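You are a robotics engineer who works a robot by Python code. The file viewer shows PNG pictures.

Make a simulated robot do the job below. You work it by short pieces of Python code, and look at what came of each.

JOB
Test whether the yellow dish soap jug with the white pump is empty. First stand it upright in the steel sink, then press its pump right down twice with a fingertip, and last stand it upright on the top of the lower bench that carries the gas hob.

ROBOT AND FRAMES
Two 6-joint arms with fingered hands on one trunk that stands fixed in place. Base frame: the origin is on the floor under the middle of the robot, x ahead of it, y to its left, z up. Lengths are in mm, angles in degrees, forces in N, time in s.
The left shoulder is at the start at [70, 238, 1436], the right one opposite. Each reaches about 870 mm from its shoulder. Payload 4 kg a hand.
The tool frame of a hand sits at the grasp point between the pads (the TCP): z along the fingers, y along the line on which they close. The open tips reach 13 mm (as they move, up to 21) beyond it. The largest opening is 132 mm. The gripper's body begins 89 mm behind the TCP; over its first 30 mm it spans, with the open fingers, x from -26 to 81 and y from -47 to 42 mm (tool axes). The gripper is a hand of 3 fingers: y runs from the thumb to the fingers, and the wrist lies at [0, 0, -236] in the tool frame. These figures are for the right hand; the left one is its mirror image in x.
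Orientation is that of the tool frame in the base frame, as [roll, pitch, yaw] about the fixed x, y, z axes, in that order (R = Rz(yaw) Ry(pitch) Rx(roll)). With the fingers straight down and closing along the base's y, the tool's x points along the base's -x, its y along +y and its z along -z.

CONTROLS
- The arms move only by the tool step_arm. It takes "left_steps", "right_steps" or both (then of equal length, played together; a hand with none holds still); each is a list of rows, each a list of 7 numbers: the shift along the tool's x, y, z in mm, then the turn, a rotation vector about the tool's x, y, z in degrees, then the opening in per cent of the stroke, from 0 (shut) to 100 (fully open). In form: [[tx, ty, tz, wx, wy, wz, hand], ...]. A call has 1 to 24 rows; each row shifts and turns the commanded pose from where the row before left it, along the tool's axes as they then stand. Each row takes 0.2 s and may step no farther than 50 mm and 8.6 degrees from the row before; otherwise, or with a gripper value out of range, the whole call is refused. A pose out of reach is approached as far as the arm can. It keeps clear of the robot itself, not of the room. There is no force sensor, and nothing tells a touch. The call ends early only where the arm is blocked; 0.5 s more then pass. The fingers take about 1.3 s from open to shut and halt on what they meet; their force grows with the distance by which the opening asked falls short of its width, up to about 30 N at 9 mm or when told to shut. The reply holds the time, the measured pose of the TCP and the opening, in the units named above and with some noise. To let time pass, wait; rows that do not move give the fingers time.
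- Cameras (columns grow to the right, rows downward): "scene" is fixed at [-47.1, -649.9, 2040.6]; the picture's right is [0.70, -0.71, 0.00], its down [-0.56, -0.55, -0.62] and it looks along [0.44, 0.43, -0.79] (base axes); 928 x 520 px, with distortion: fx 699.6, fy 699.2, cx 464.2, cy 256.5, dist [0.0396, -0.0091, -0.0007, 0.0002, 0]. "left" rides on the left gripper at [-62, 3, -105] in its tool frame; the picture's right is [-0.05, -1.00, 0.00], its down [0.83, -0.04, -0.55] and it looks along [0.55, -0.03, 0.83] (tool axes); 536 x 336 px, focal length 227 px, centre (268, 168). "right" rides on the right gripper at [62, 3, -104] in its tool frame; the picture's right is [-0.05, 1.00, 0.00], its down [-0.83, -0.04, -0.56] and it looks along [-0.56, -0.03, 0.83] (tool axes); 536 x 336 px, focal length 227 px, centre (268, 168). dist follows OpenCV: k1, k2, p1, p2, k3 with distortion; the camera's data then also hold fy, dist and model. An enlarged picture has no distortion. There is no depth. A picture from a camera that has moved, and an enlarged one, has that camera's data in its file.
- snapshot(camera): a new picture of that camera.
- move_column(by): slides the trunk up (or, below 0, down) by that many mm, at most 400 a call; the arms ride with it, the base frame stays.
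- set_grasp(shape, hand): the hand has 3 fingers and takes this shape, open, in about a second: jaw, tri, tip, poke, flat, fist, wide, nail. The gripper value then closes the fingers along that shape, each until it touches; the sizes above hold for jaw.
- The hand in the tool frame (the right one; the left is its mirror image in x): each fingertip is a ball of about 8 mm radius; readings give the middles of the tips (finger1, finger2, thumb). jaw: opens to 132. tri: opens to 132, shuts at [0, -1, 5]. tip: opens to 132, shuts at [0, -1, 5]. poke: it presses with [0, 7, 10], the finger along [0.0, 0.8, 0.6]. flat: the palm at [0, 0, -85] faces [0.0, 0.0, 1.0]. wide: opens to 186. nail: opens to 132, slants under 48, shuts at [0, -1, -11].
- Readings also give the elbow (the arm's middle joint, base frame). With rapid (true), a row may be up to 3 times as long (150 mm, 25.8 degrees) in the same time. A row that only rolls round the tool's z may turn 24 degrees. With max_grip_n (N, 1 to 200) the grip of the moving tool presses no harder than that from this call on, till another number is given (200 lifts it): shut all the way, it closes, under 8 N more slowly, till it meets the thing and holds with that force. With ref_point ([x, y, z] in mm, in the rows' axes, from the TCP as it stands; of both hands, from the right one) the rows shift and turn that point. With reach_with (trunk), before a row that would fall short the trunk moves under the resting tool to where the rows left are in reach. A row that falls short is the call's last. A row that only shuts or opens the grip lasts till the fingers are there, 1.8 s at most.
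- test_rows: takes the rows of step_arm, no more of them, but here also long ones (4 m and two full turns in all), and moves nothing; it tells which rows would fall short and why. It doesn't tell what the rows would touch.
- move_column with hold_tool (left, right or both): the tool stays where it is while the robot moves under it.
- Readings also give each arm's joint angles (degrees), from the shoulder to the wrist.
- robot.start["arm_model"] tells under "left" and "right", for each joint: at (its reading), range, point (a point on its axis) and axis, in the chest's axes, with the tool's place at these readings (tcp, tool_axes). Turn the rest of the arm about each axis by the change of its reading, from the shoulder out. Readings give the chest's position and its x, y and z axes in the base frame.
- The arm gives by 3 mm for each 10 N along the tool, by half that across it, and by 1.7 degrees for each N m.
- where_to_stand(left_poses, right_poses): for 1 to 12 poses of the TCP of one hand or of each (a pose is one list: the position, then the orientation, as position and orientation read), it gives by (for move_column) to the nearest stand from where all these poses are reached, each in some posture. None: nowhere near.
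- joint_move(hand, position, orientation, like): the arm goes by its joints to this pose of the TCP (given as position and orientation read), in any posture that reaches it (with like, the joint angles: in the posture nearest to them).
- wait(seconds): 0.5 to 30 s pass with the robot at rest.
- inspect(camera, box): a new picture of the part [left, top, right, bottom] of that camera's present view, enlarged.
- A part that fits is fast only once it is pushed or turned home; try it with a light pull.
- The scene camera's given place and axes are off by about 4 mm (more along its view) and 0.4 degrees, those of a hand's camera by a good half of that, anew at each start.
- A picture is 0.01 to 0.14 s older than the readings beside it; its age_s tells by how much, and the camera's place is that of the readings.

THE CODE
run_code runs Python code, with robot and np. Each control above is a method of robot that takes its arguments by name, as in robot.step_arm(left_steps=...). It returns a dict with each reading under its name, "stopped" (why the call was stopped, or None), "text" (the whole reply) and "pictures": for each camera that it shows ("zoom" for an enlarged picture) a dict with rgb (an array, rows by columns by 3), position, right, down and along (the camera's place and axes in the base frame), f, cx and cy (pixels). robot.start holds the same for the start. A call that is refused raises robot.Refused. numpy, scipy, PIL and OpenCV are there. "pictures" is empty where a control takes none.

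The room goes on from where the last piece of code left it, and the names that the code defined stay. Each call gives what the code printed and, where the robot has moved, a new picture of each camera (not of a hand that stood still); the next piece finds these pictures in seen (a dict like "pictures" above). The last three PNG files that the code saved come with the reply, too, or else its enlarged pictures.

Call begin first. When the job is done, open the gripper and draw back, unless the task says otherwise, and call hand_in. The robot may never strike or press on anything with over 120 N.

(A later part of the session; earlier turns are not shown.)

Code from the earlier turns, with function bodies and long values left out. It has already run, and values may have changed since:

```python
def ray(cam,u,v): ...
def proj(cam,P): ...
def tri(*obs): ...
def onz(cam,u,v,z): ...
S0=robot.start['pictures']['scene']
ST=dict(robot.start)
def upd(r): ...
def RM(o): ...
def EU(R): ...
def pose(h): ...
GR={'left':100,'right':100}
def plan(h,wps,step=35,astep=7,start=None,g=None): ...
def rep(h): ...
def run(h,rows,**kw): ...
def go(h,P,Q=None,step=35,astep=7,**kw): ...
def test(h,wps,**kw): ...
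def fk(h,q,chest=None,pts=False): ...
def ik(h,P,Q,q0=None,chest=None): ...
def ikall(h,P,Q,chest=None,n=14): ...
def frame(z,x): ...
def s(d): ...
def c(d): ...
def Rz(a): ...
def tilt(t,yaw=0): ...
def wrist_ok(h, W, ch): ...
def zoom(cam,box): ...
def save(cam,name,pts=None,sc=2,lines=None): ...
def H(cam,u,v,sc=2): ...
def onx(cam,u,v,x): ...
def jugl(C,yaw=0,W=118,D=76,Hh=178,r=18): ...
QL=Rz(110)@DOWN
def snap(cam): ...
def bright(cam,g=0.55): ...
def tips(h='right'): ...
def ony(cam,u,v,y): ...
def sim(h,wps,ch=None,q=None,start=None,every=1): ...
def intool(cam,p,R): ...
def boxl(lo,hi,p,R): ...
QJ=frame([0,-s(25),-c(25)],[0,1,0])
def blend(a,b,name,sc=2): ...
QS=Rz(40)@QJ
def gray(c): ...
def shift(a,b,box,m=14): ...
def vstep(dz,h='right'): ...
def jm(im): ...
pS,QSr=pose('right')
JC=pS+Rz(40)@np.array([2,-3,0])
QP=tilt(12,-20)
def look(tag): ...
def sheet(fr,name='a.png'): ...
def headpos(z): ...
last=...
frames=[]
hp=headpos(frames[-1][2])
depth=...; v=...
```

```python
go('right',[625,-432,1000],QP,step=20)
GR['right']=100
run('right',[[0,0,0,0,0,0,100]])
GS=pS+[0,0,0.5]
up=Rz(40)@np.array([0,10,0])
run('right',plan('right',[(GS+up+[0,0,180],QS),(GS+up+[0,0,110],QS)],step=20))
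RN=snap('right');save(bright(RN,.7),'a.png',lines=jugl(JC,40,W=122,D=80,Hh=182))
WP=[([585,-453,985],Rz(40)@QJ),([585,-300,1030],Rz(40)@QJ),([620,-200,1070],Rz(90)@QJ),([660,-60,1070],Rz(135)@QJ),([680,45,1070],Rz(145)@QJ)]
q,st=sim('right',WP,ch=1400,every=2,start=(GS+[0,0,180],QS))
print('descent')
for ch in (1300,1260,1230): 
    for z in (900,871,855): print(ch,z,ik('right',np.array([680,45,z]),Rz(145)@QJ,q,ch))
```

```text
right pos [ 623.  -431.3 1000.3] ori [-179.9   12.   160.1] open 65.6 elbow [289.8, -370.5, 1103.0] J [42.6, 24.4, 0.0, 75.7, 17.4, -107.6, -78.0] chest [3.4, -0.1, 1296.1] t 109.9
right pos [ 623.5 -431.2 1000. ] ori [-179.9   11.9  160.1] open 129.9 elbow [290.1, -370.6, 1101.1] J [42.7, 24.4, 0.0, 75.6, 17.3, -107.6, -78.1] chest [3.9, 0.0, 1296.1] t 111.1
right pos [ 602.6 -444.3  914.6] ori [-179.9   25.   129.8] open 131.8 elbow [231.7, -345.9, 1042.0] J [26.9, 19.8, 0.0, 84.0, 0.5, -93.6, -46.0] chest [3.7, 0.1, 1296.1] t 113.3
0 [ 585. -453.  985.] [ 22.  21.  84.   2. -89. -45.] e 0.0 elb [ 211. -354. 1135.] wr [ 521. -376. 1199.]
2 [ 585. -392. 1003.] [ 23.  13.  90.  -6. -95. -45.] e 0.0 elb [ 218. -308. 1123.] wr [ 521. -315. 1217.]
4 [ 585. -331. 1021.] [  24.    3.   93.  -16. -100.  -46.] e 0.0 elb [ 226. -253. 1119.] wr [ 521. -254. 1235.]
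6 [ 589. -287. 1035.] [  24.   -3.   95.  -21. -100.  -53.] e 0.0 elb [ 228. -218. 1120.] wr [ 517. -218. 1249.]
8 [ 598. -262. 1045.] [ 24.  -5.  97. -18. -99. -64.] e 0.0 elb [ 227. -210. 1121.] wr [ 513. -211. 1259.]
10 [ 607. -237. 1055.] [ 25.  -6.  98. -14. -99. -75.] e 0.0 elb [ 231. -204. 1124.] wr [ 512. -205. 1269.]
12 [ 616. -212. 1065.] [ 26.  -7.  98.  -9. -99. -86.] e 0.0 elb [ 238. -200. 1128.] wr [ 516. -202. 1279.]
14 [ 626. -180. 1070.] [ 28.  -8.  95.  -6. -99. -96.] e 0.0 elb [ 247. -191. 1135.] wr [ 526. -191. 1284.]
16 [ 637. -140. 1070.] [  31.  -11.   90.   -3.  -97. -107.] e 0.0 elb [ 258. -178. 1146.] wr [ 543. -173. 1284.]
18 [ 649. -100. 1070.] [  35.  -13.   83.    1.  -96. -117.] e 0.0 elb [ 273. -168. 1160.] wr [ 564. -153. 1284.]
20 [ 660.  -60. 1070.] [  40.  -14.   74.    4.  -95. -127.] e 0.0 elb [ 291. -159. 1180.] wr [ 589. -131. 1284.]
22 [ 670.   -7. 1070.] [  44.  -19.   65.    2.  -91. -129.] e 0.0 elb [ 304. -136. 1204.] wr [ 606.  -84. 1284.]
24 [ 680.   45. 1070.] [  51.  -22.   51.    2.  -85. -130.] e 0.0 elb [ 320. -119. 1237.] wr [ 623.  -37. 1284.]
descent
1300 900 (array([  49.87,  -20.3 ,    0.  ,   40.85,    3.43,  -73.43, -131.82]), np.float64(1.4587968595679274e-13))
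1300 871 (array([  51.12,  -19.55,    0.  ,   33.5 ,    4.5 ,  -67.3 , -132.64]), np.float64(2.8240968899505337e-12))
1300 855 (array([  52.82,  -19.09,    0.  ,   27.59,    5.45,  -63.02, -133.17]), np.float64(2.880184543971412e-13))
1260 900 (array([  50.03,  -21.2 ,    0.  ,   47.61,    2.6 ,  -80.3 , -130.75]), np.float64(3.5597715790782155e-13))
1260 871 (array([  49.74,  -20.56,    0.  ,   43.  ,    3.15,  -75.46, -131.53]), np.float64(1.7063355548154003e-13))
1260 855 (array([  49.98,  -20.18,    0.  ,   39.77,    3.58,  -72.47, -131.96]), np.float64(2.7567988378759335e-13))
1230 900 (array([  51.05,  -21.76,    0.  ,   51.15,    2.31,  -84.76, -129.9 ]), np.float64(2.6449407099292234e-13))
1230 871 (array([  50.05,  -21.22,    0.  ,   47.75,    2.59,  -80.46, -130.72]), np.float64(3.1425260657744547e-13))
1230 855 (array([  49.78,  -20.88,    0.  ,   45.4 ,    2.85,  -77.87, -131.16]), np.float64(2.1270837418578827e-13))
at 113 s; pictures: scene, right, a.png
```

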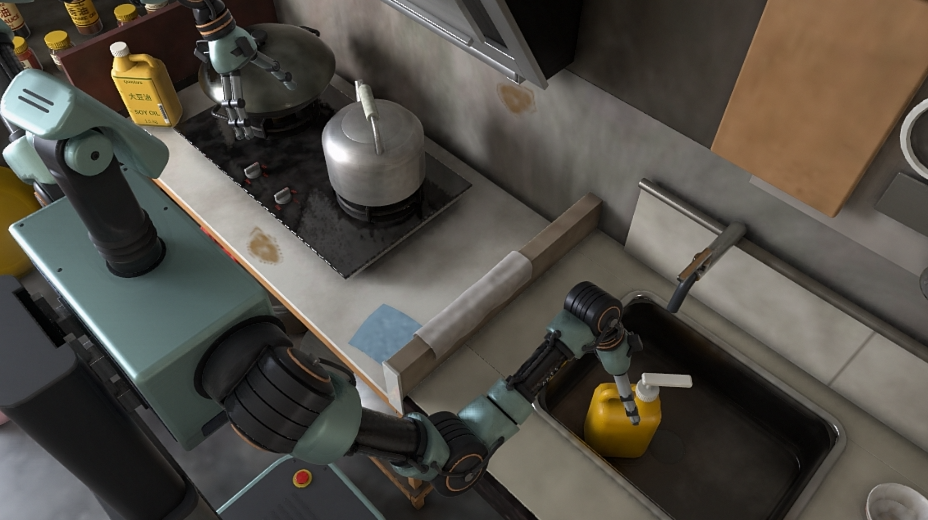

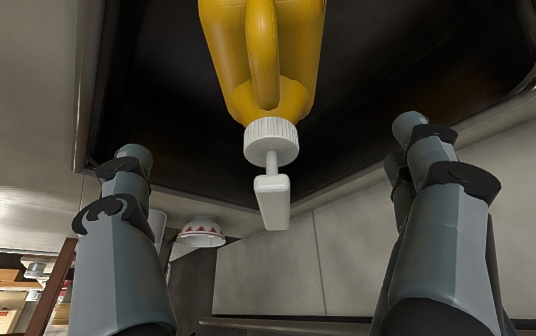

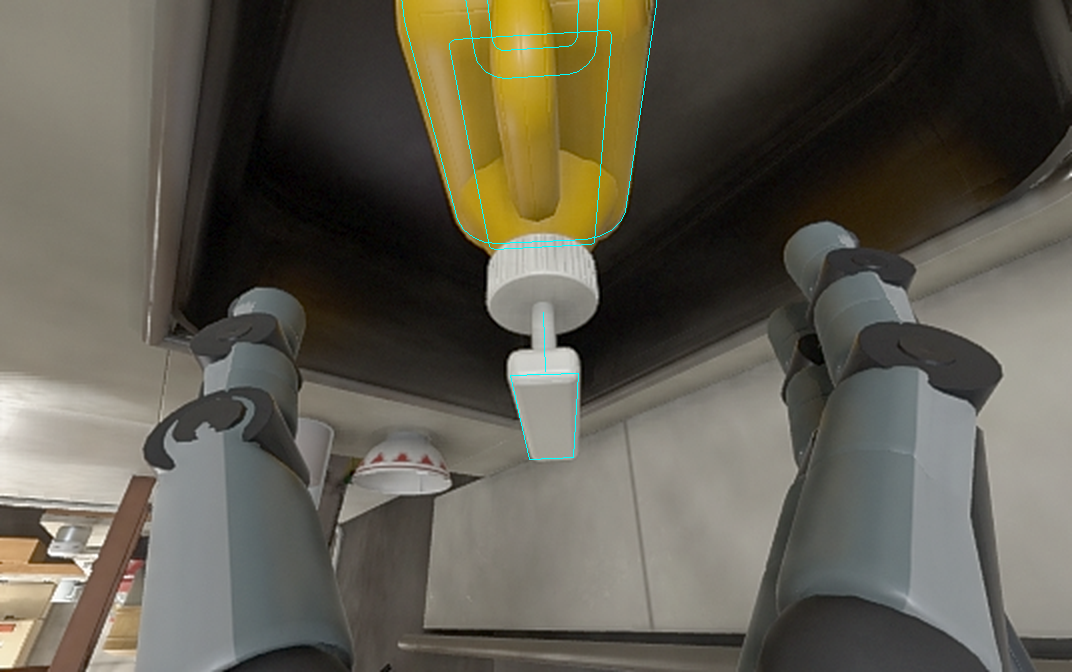

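```python
run('right',plan('right',[(GS+Rz(40)@np.array([1,4,30]),QS),(GS+Rz(40)@np.array([1,0,0]),QS)],step=13))
a=snap('right')
run('right',[[0,0,0,0,0,0,72]])
GR['right']=0
run('right',[[0,0,0,0,0,0,0],[0,0,0,0,0,0,0]],max_grip_n=200)
print(ST['right_fingertips'])
RG2=snap('right');pG2,QG2=pose('right');look('grip');print(headpos(frames[-1][2]))
go('right',pG2+[0,0,30],None,step=8)
RH=snap('right');blend(RG2,RH,'a.png');sheet(frames[-1:],'b.png')
```

```text
right pos [ 609.6 -451.1  804. ] ori [179.6  24.8 130.1] open 131.8 elbow [227.5, -331.7, 1033.1] J [25.5, 16.9, 0.0, 66.2, -1.8, -74.3, -44.9] chest [3.8, 0.1, 1296.1] t 115.7
right pos [ 609.4 -451.2  804.2] ori [179.6  24.8 130.1] open 91.8 elbow [227.5, -331.7, 1033.1] J [25.5, 17.0, 0.0, 66.3, -1.8, -74.3, -44.9] chest [3.7, 0.2, 1296.1] t 117.4
right pos [ 609.5 -451.2  803.9] ori [179.4  24.9 130.1] open 77.2 elbow [228.9, -333.7, 1035.9] J [25.4, 17.1, 0.0, 66.4, -1.5, -74.1, -45.0] chest [3.8, 0.1, 1296.1] t 119.0
[[11.8, 46.1, 5.8], [-11.1, 47.5, 5.5], [0.3, -48.9, 3.6]]
grip thumb [ 573.07 -483.79  800.04] tool [0.3, -48.9, 3.6] tcp [609.5, -451.2, 803.9] [179.4, 24.9, 130.1]
(np.int64(168), np.int64(275))
right pos [ 610.5 -450.8  832.8] ori [179.7  24.7 130.1] open 76.9 elbow [230.2, -335.6, 1032.1] J [25.2, 18.1, 0.0, 72.1, -0.5, -79.8, -45.4] chest [4.1, -1.3, 1296.3] t 120.4
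at 120 s; pictures: scene, right, a.png, b.png
```

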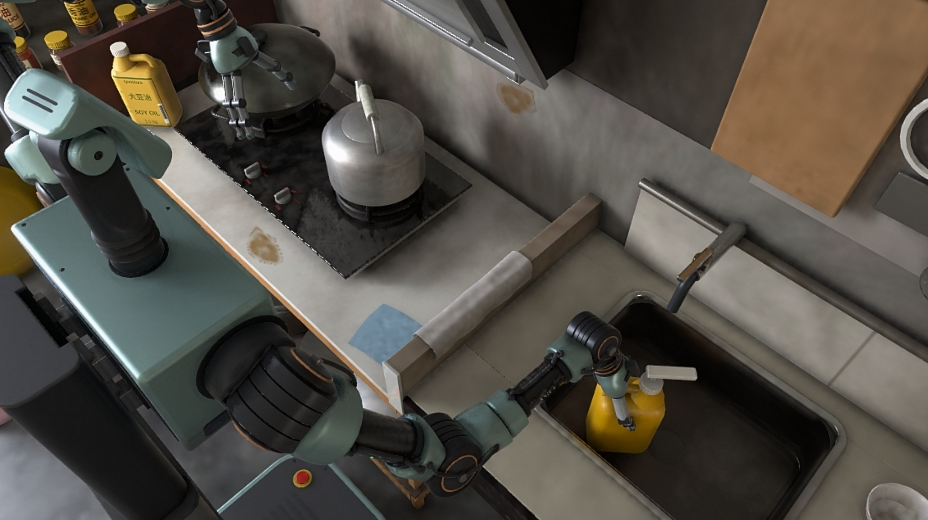

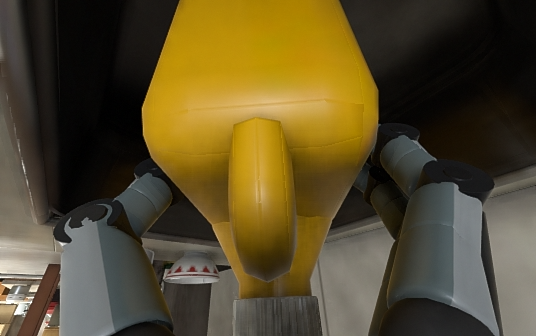

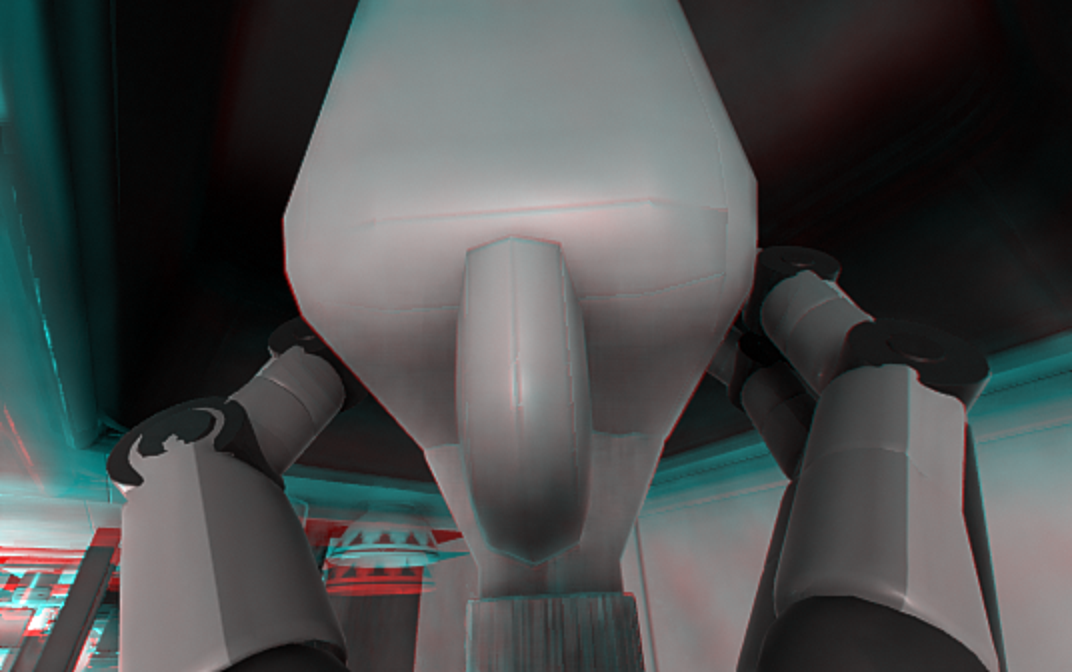

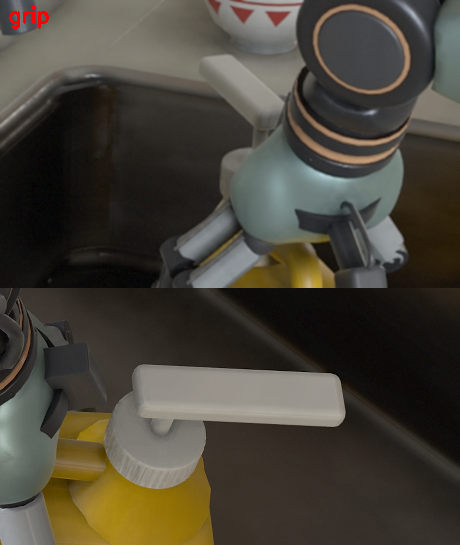

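```python
t=test('left',[([390,370,1170],QL)])
if 'every row' in t['text']: go('left',[390,370,1170],QL)
run('right',plan('right',[([605,-451,870],QS),([592,-451,905],QS)],step=15))
upd(robot.move_column(by=105));rep('right');rep('left')
WP=[([585,-300,1040],Rz(40)@QJ),([620,-200,1075],Rz(90)@QJ)]
t=test('right',WP)
if 'every row' in t['text']: run('right',plan('right',WP,step=20,astep=4.5))
RH=snap('right');blend(RG2,RH,'a.png',sc=1)
```

```text
2 every row is in reach
left fingertips at the last pose, as now bent (base frame): [[315.0, 359.0, 1165.0], [324.0, 336.0, 1165.0], [460.0, 398.0, 1166.0]]
left pos [ 388.4  372.3 1170.2] ori [179.8   0.  -70.2] open 132.2 elbow [100.9, 483.3, 1501.2] J [-0.5, 129.8, 0.0, 122.1, -55.0, 69.5, 45.7] chest [4.1, -0.8, 1296.4] t 122.5
right pos [ 593.3 -449.1  905. ] ori [-179.8   24.9  130.3] open 76.9 elbow [220.4, -356.5, 1036.7] J [24.3, 21.4, 0.0, 86.3, 2.4, -93.4, -45.6] chest [4.1, -1.2, 1296.4] t 124.8
right pos [ 592.7 -450.3 1009.2] ori [-179.8   25.1  129.7] open 77.0 elbow [222.8, -353.4, 1143.8] J [24.2, 21.2, 0.0, 86.1, 1.8, -93.2, -45.2] chest [5.0, -0.2, 1402.4] t 126.7
left pos [ 389.3  373.4 1272.9] ori [179.8   0.  -70.2] open 132.2 elbow [103.1, 485.1, 1603.6] J [-0.8, 129.8, 0.0, 122.2, -55.1, 69.3, 45.8] chest [5.0, -0.2, 1402.4] t 126.7
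7 every row is in reach
right fingertips at the last pose, as now bent (base frame): [[609.0, -154.0, 1067.0], [631.0, -153.0, 1077.0], [620.0, -249.0, 1073.0]]
right pos [ 616.4 -201.1 1077.6] ori [ 179.7   24.9 -179.7] open 77.0 elbow [241.9, -200.0, 1132.2] J [26.7, -6.8, 0.0, 99.2, -6.5, -100.8, -91.3] chest [6.6, 0.1, 1400.7] t 131.8
at 132 s; pictures: scene, right, left, a.png
```

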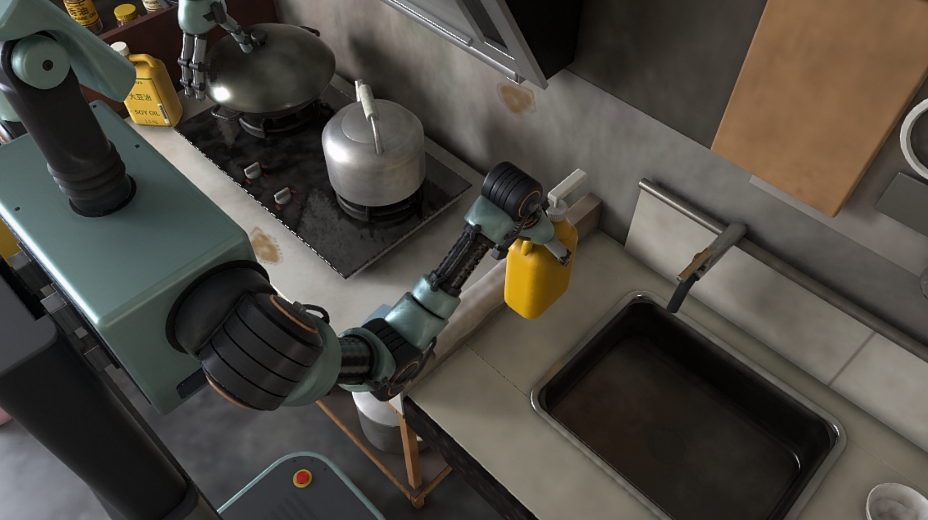

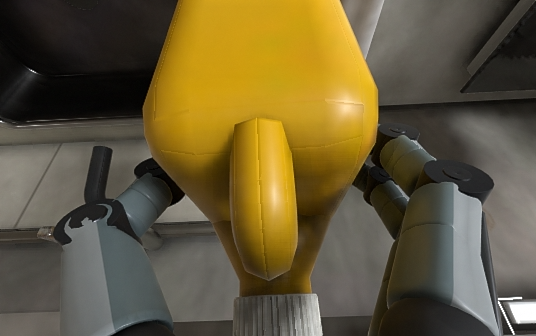

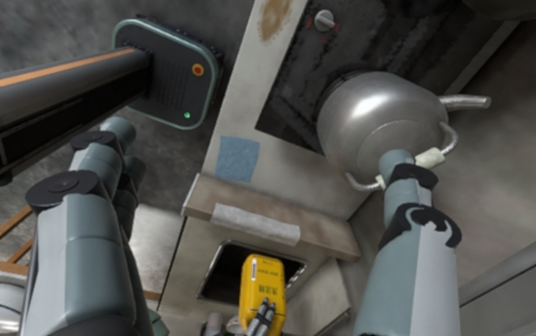

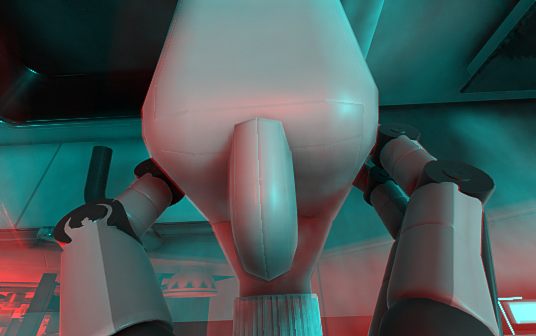

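```python
QB=Rz(150)@QJ
WP=[([655,-70,1075],Rz(135)@QJ),([678,42,1070],QB)]
t=test('right',WP)
L1=snap('left')
save(L1,'a.png',lines=jugl([680,45,725],150,W=122,D=80,Hh=182)[:2]+[[[340,-87,725],[930,-87,725]],[[340,-87,890],[930,-87,890]]])
if 'every row' in t['text']: run('right',plan('right',WP,step=20,astep=4.5))
L2=snap('left');save(L2,'b.png',lines=jugl([680,45,725],150,W=122,D=80,Hh=182)[:2])
```

```text
5 right hand would fall short: row 4, 5 (row 4: the arm would meet the robot's body; short by 20.0 mm and 3.0 degrees; the last pose is in reach with the trunk moved by -200.0 mm; with reach_with the robot looks for a place from which the rows are in reach)
right fingertips at the last pose, as now bent (base frame): [[636.0, 58.0, 1057.0], [646.0, 77.0, 1068.0], [723.0, 20.0, 1064.0]]
at 132 s; pictures: scene, a.png, b.png
```

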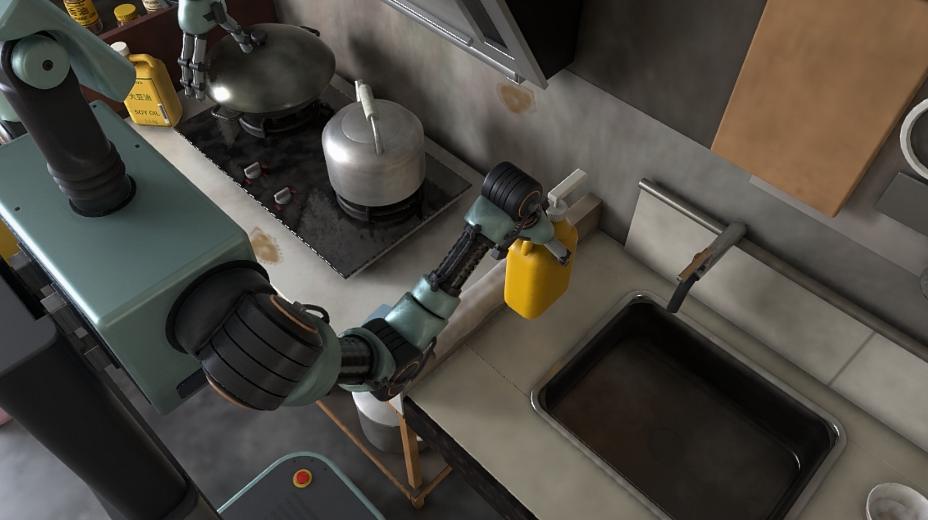

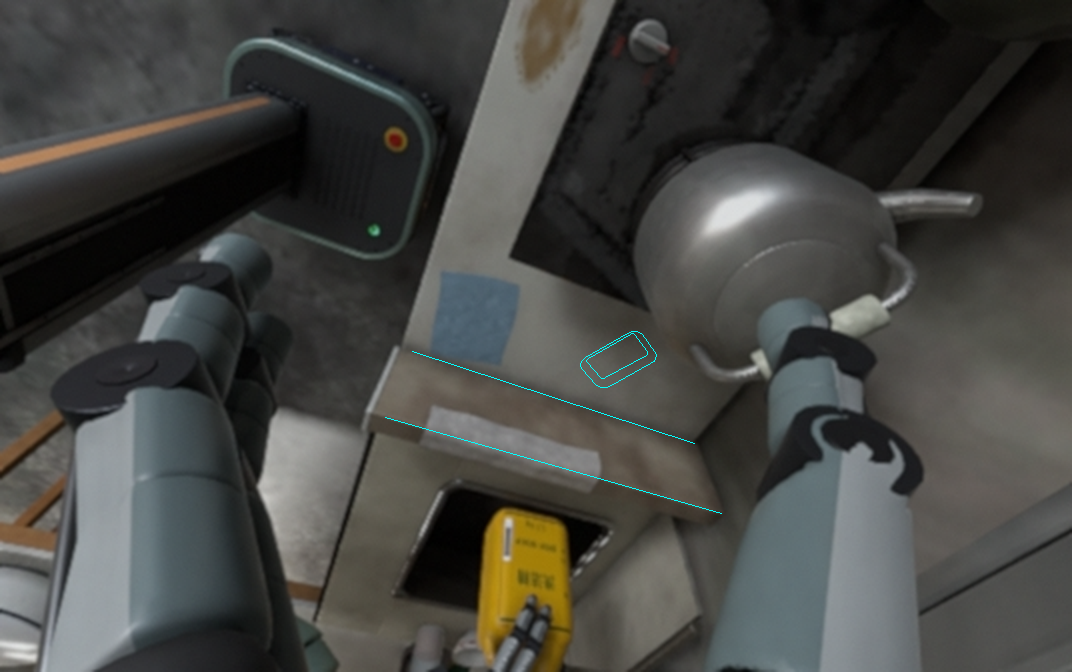

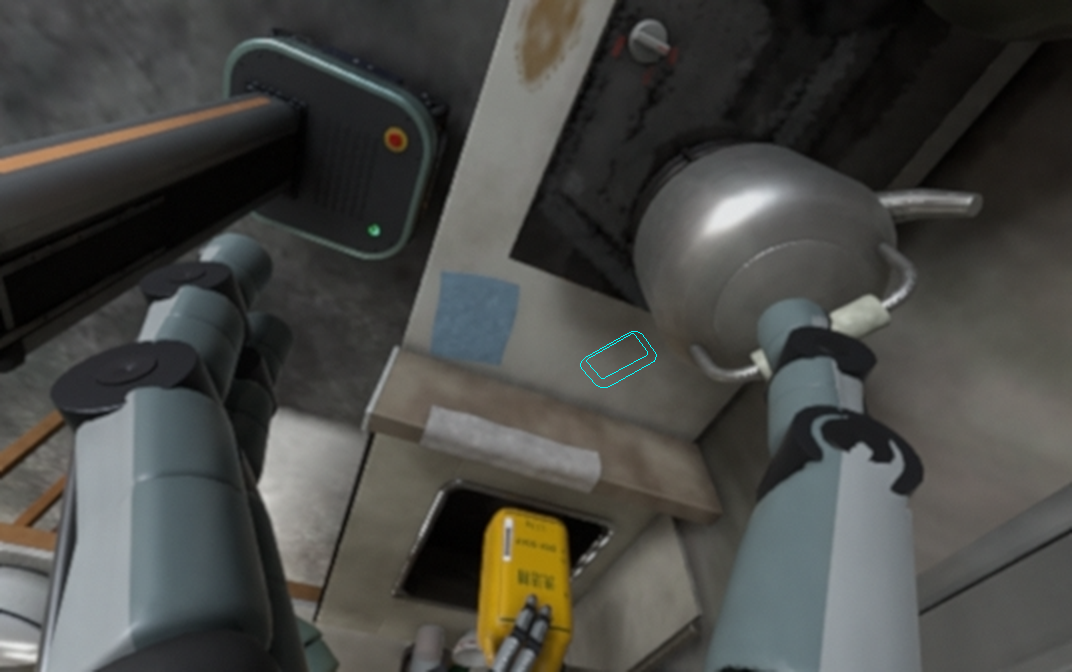

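```python
for x,y,psi in [(680,30,165),(690,30,160),(680,20,160),(690,35,170),(700,30,150)]:
    Q=Rz(psi)@QJ
    WP=[([655,-80,1075],Rz(135)@QJ),([x,y,1070],Q),([x,y,1025],Q)]
    q,e=ik('right',np.array([x,y,1070.]),Q,[50,-20,0,45,2,-80,-130]);q2,e2=ik('right',np.array([x,y,1025.]),Q,q)
    print(x,y,psi,q.round(),q2.round(),round(e2,1));test('right',WP)
```

```text
680 30 165 [  58.  -17.    0.   40.   13.  -87. -151.] [  58.  -17.    0.   32.   13.  -79. -153.] 0.0
6 every row is in reach
right fingertips at the last pose, as now bent (base frame): [[636.0, 34.0, 1012.0], [640.0, 55.0, 1023.0], [730.0, 19.0, 1019.0]]
690 30 160 [  59.  -17.    0.   39.   12.  -84. -146.] [  59.  -17.    0.   30.   13.  -76. -148.] 0.0
6 every row is in reach
right fingertips at the last pose, as now bent (base frame): [[646.0, 38.0, 1012.0], [653.0, 59.0, 1023.0], [739.0, 15.0, 1019.0]]
680 20 160 [  55.  -17.    0.   47.   11.  -88. -146.] [  54.  -16.    0.   40.   11.  -81. -148.] 0.0
6 every row is in reach
right fingertips at the last pose, as now bent (base frame): [[636.0, 28.0, 1012.0], [643.0, 49.0, 1023.0], [729.0, 5.0, 1019.0]]
690 35 170 [  68.  -16.    0.   21.   17.  -80. -157.] [  69.  -16.    0.   11.   18.  -70. -160.] 5.7
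7 right hand would fall short: row 7 (row 7: the arm is stretched; short by 34.0 mm and 0.0 degrees; the last pose is in reach with the trunk moved by -50.0 mm; with reach_with the robot looks for a place from which the rows are in reach)
right fingertips at the last pose, as now bent (base frame): [[646.0, 35.0, 1012.0], [648.0, 56.0, 1023.0], [741.0, 28.0, 1019.0]]
700 30 150 [  57.  -18.    0.   41.    8.  -82. -136.] [  57.  -18.    0.   33.    9.  -74. -138.] 0.0
6 every row is in reach
right fingertips at the last pose, as now bent (base frame): [[658.0, 46.0, 1012.0], [668.0, 65.0, 1023.0], [746.0, 7.0, 1019.0]]
at 132 s; pictures: scene
```

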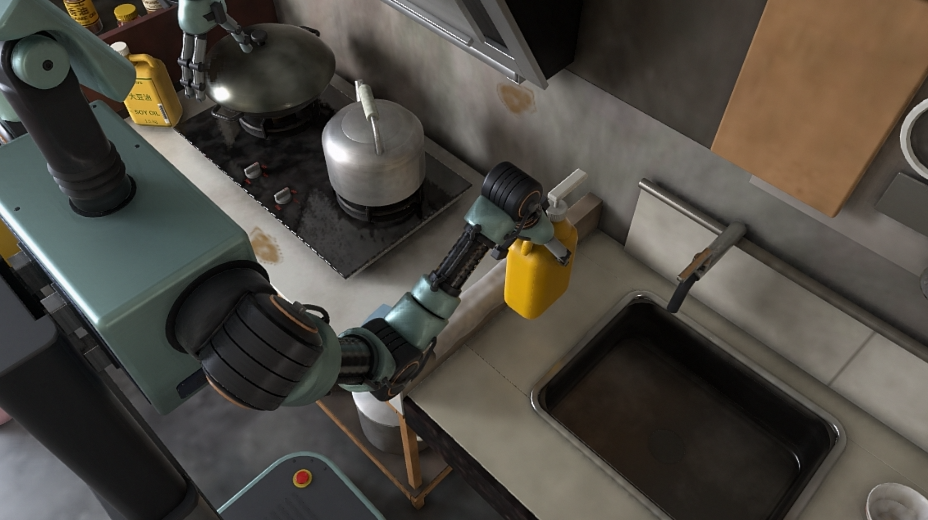

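```python
QB=Rz(160)@QJ
r=run('right',plan('right',[([655,-80,1075],Rz(135)@QJ),([690,30,1070],QB)],step=20,astep=4.5))
if not r['stopped'] and abs(ST['right_position'][1]-30)<5:
    upd(robot.move_column(by=-100));rep('right');rep('left')
RH=snap('right');blend(RG2,RH,'a.png',sc=1)
z=zoom('left',[200,110,400,300]);save(z,'b.png',lines=jugl([690,33,725],160,W=122,D=80,Hh=182)[:2])
z=zoom('scene',[400,130,620,350]);save(z,'c.png',sc=1)
```

```text
right pos [ 693.9   30.3 1066.9] ori [-179.6   24.8 -110. ] open 77.0 elbow [349.3, -141.7, 1266.7] J [58.3, -17.4, 0.0, 39.2, 11.1, -84.1, -145.9] chest [5.6, 1.8, 1402.4] t 135.7
right pos [692.7  31.2 969.5] ori [-179.7   24.7 -109.9] open 77.0 elbow [345.0, -140.6, 1169.6] J [58.3, -17.4, 0.0, 39.2, 11.2, -84.1, -145.9] chest [5.8, 0.6, 1303.8] t 137.5
left pos [ 388.9  375.  1174.6] ori [-179.7    0.2  -70.2] open 132.2 elbow [100.6, 484.1, 1512.6] J [-0.3, 129.6, 0.0, 122.6, -55.7, 69.4, 46.3] chest [5.8, 0.6, 1303.8] t 137.5
at 137 s; pictures: scene, right, left, a.png, b.png, c.png
```

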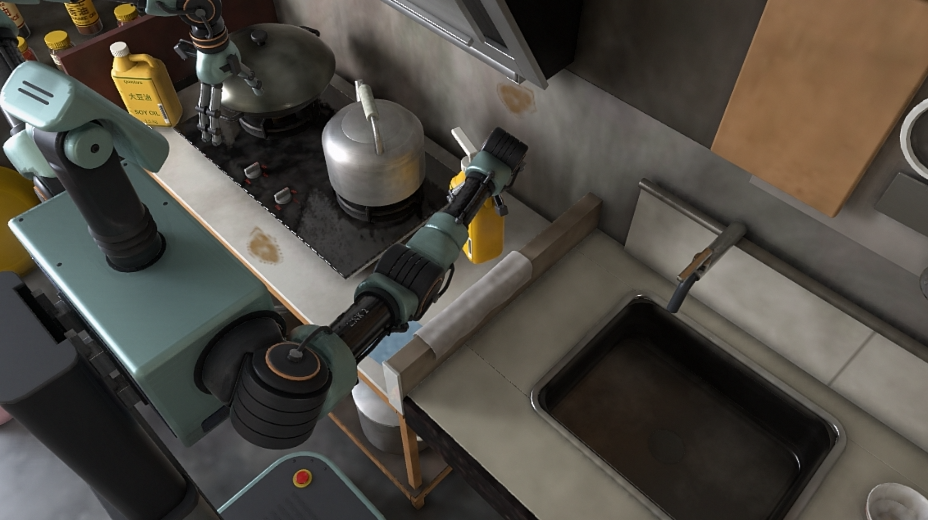

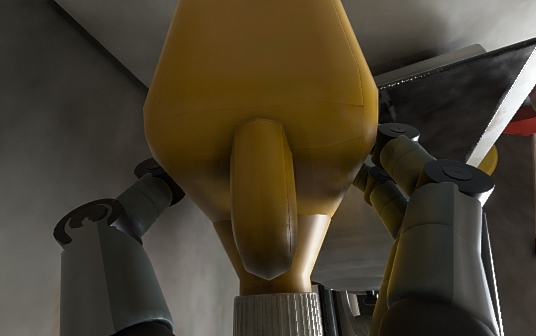

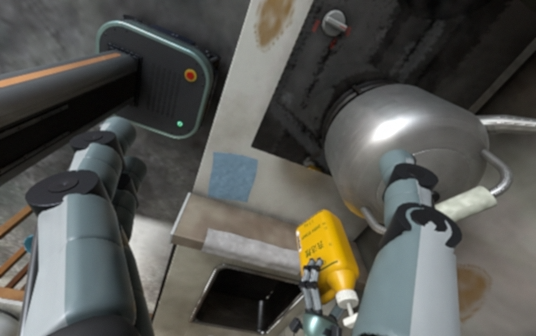

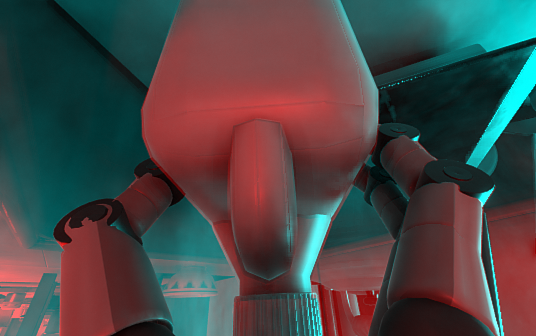

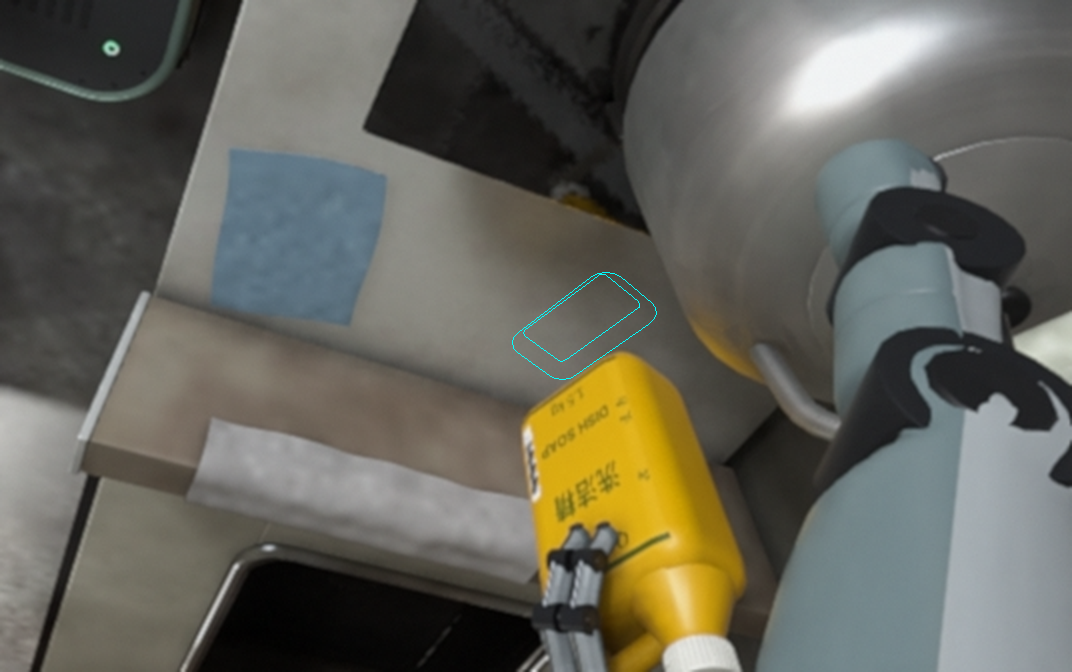

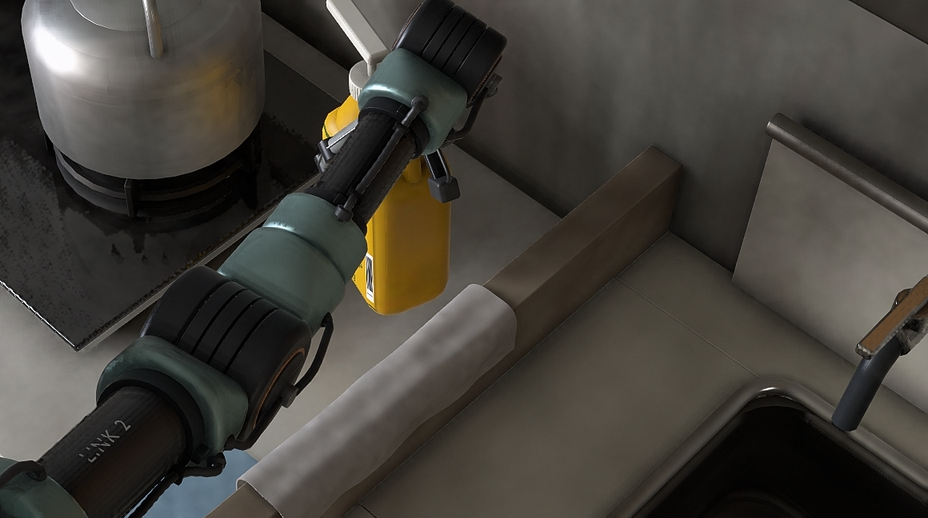

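```python
upd(robot.move_column(by=-72));rep('right')
cmd=ST['right_position'][2];log=[]
for i in range(14):
    vstep(-3);cmd-=3;z=ST['right_position'][2]
    print(round(cmd,1),ST['right_position'],ST['right_orientation'],round(z-cmd,1))
    if z-cmd>3.5: break
RH2=snap('right');blend(RH,RH2,'a.png',sc=1)
z=zoom('left',[230,150,400,320]);save(z,'b.png')
z=zoom('scene',[400,160,580,330]);save(z,'c.png',sc=1)
```

```text
right pos [691.9  29.2 896.4] ori [-179.7   24.7 -110. ] open 77.0 elbow [347.0, -144.7, 1095.5] J [58.3, -17.4, 0.0, 39.3, 11.2, -84.3, -145.9] chest [4.1, 1.6, 1231.2] t 139.0
893.4 [692.5, 31.5, 893.3] [-179.7, 24.7, -110.0] -0.1
890.4 [691.3, 31.1, 890.3] [-179.7, 24.7, -110.0] -0.1
887.4 [692.6, 30.7, 887.1] [-179.7, 24.7, -110.0] -0.3
884.4 [691.7, 31.0, 884.3] [-179.7, 24.7, -110.0] -0.1
881.4 [690.9, 30.0, 880.6] [-179.7, 24.7, -110.0] -0.8
878.4 [691.4, 30.7, 881.1] [-179.7, 24.9, -110.0] 2.7
875.4 [691.4, 30.7, 880.8] [-179.7, 24.9, -110.0] 5.4
at 143 s; pictures: scene, right, left, a.png, b.png, c.png
```

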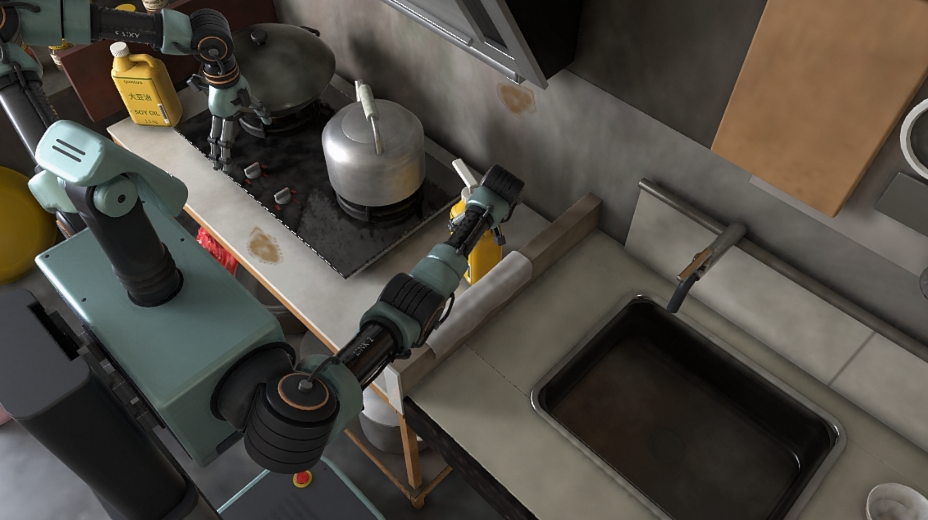

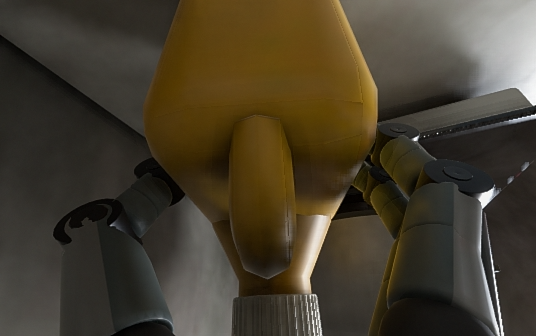

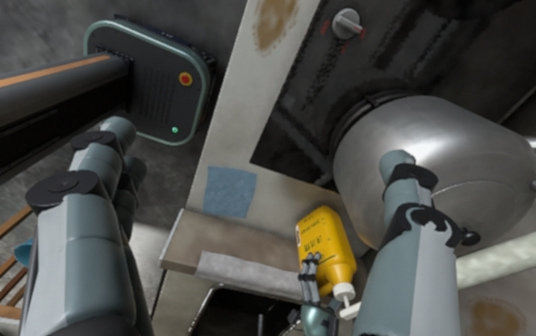

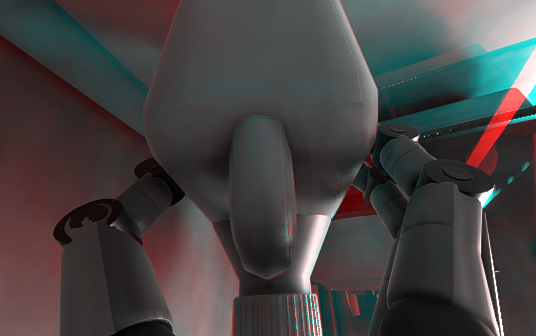

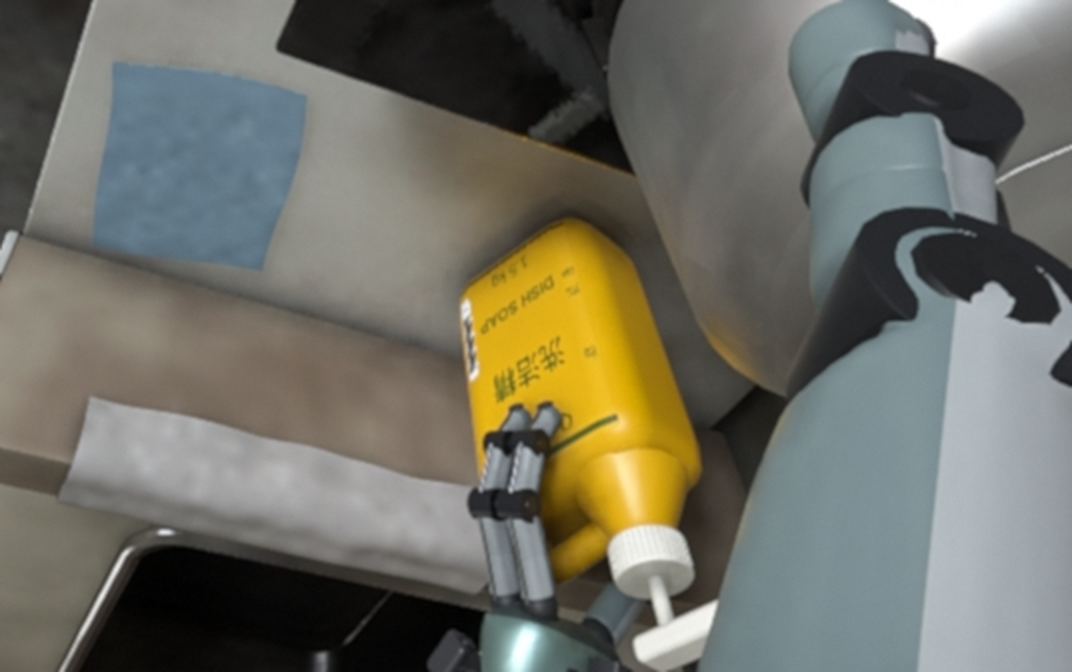

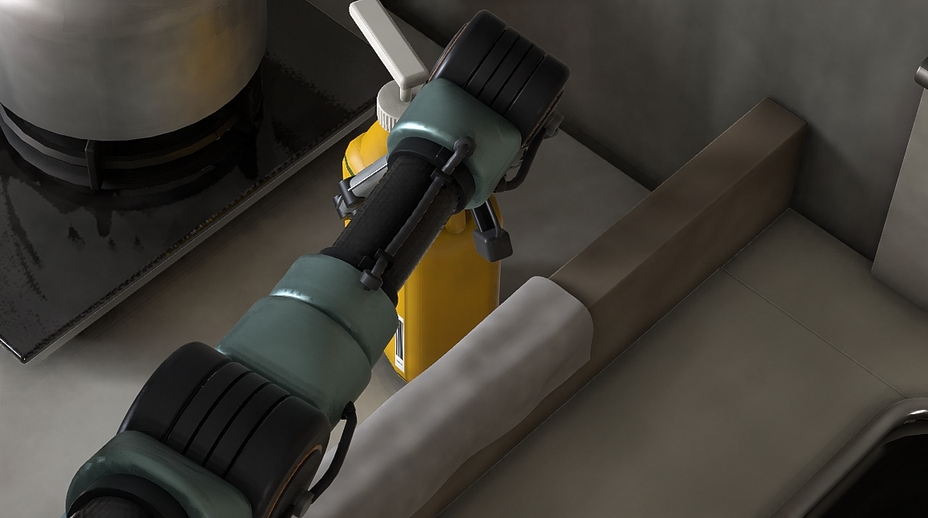

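```python
vstep(4)
GR['right']=100
run('right',[[0,0,0,0,0,0,66],[0,0,0,0,0,0,100]])
pB,_=pose('right')
za=zoom('scene',[400,140,560,320])
go('right',pB+Rz(160)@np.array([0,7,25]),QB,step=12)
upd(robot.move_column(by=170));rep('right');rep('left')
```

```text
right pos [692.5  29.4 879. ] ori [-179.8   24.8 -110.1] open 130.9 elbow [346.6, -144.4, 1099.8] J [58.6, -16.9, 0.0, 35.4, 11.7, -81.0, -146.8] chest [3.0, 1.5, 1231.2] t 145.7
right pos [688.9  23.2 904.6] ori [-179.8   24.8 -110.1] open 130.9 elbow [342.2, -139.1, 1092.1] J [57.3, -16.9, 0.0, 42.5, 11.3, -86.7, -145.9] chest [2.9, 1.5, 1231.2] t 146.7
right pos [ 689.    23.7 1073.9] ori [-179.8   24.8 -110.1] open 130.9 elbow [347.3, -144.2, 1262.7] J [57.6, -16.9, 0.0, 42.4, 11.4, -86.9, -145.8] chest [4.1, 1.5, 1398.2] t 149.3
left pos [ 389.   374.8 1272. ] ori [-179.8    0.2  -70.2] open 132.2 elbow [101.6, 481.5, 1607.0] J [-0.6, 130.4, 0.0, 122.4, -54.9, 69.0, 45.8] chest [4.1, 1.5, 1398.2] t 149.3
at 149 s; pictures: scene, right, left, 247_zoom.png
```

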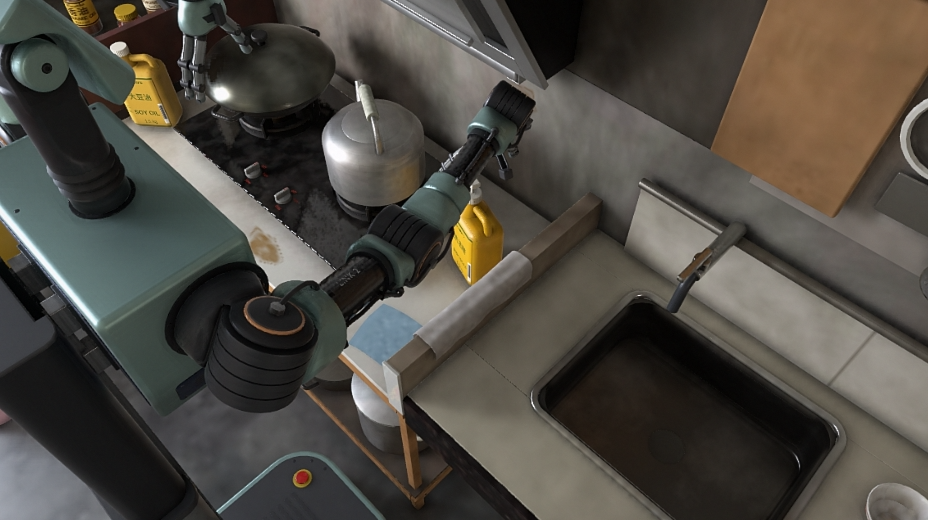

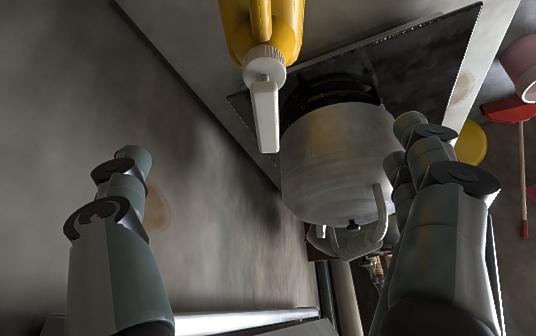

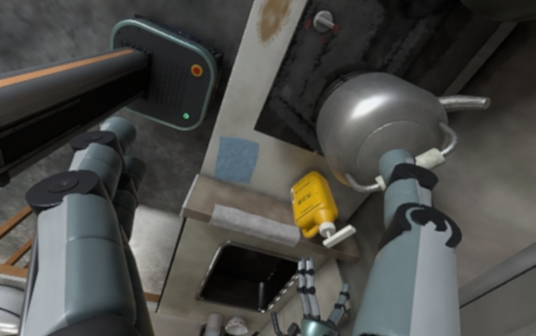

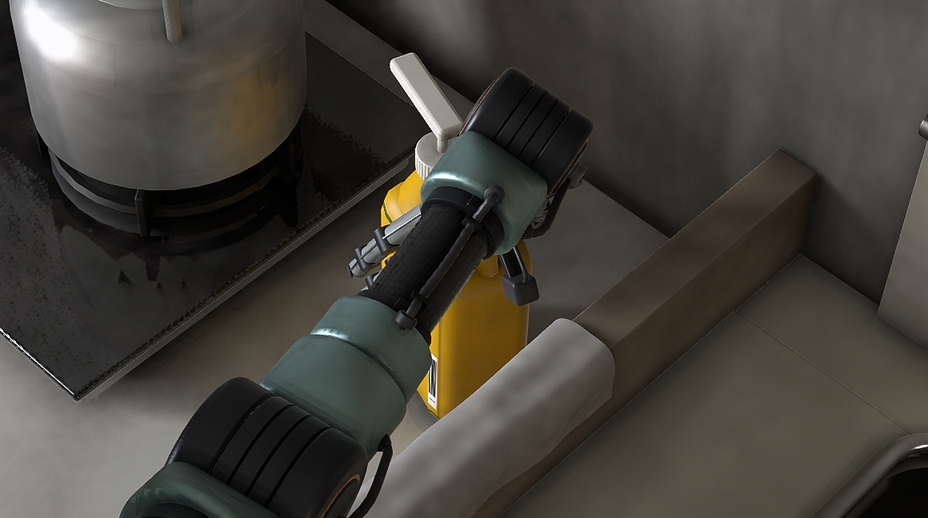

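```python
WP=[([650,-100,1085],Rz(135)@QJ),([560,-330,1100],Rz(80)@frame([0,-s(35),-c(35)],[0,1,0]))]
t=test('right',WP)
if 'every row' in t['text']: run('right',plan('right',WP,step=25,astep=6))
upd(robot.wait(seconds=2))
SF=snap('scene');blend(S0,SF,'a.png',sc=1)
z=zoom('scene',[400,150,580,320]);save(z,'b.png',sc=1)
z=zoom('left',[200,110,400,300]);save(z,'c.png',lines=jugl([692,33,735],160,W=122,D=80,Hh=182))
```

```text
8 every row is in reach
right fingertips at the last pose, as now bent (base frame): [[567.0, -257.0, 1088.0], [587.0, -261.0, 1102.0], [551.0, -405.0, 1096.0]]
right pos [ 561.9 -332.6 1098.6] ori [179.7  34.9 170.3] open 130.9 elbow [167.6, -353.9, 1115.7] J [13.3, 21.6, 0.0, 118.1, 14.9, -95.8, -72.5] chest [2.5, -0.6, 1398.7] t 153.7
at 156 s; pictures: scene, right, a.png, b.png, c.png
```

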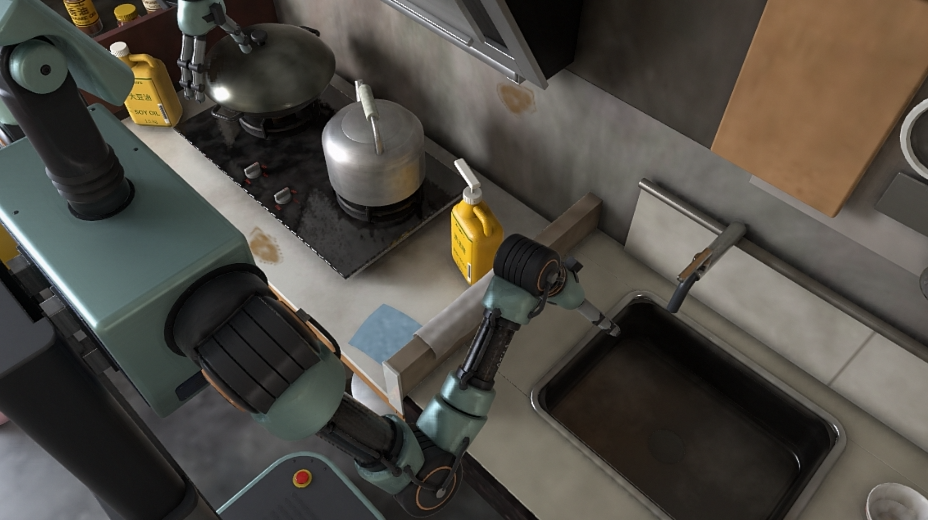

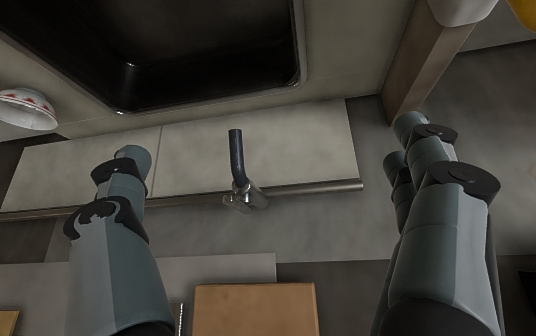

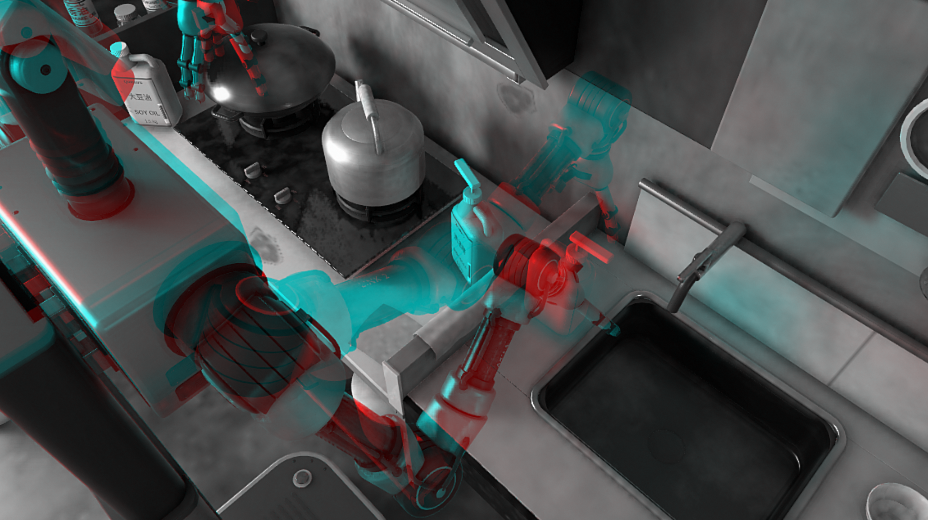

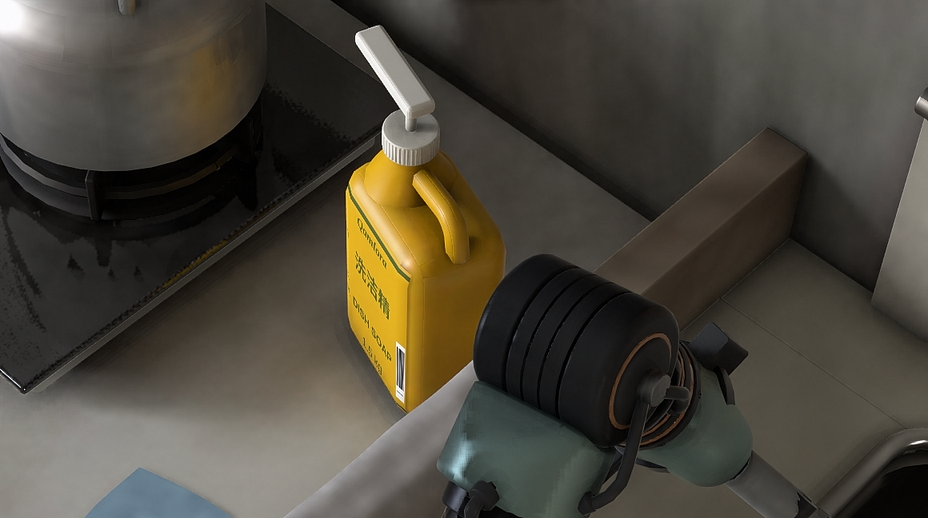

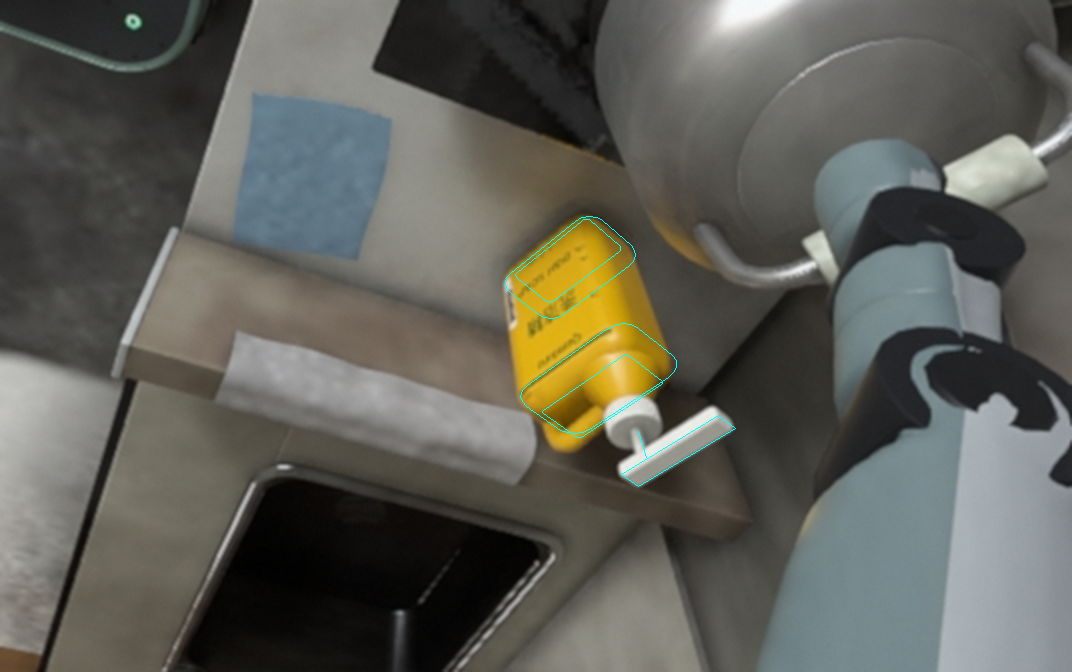

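Request:
hand_in()

```text
Handed in.
```

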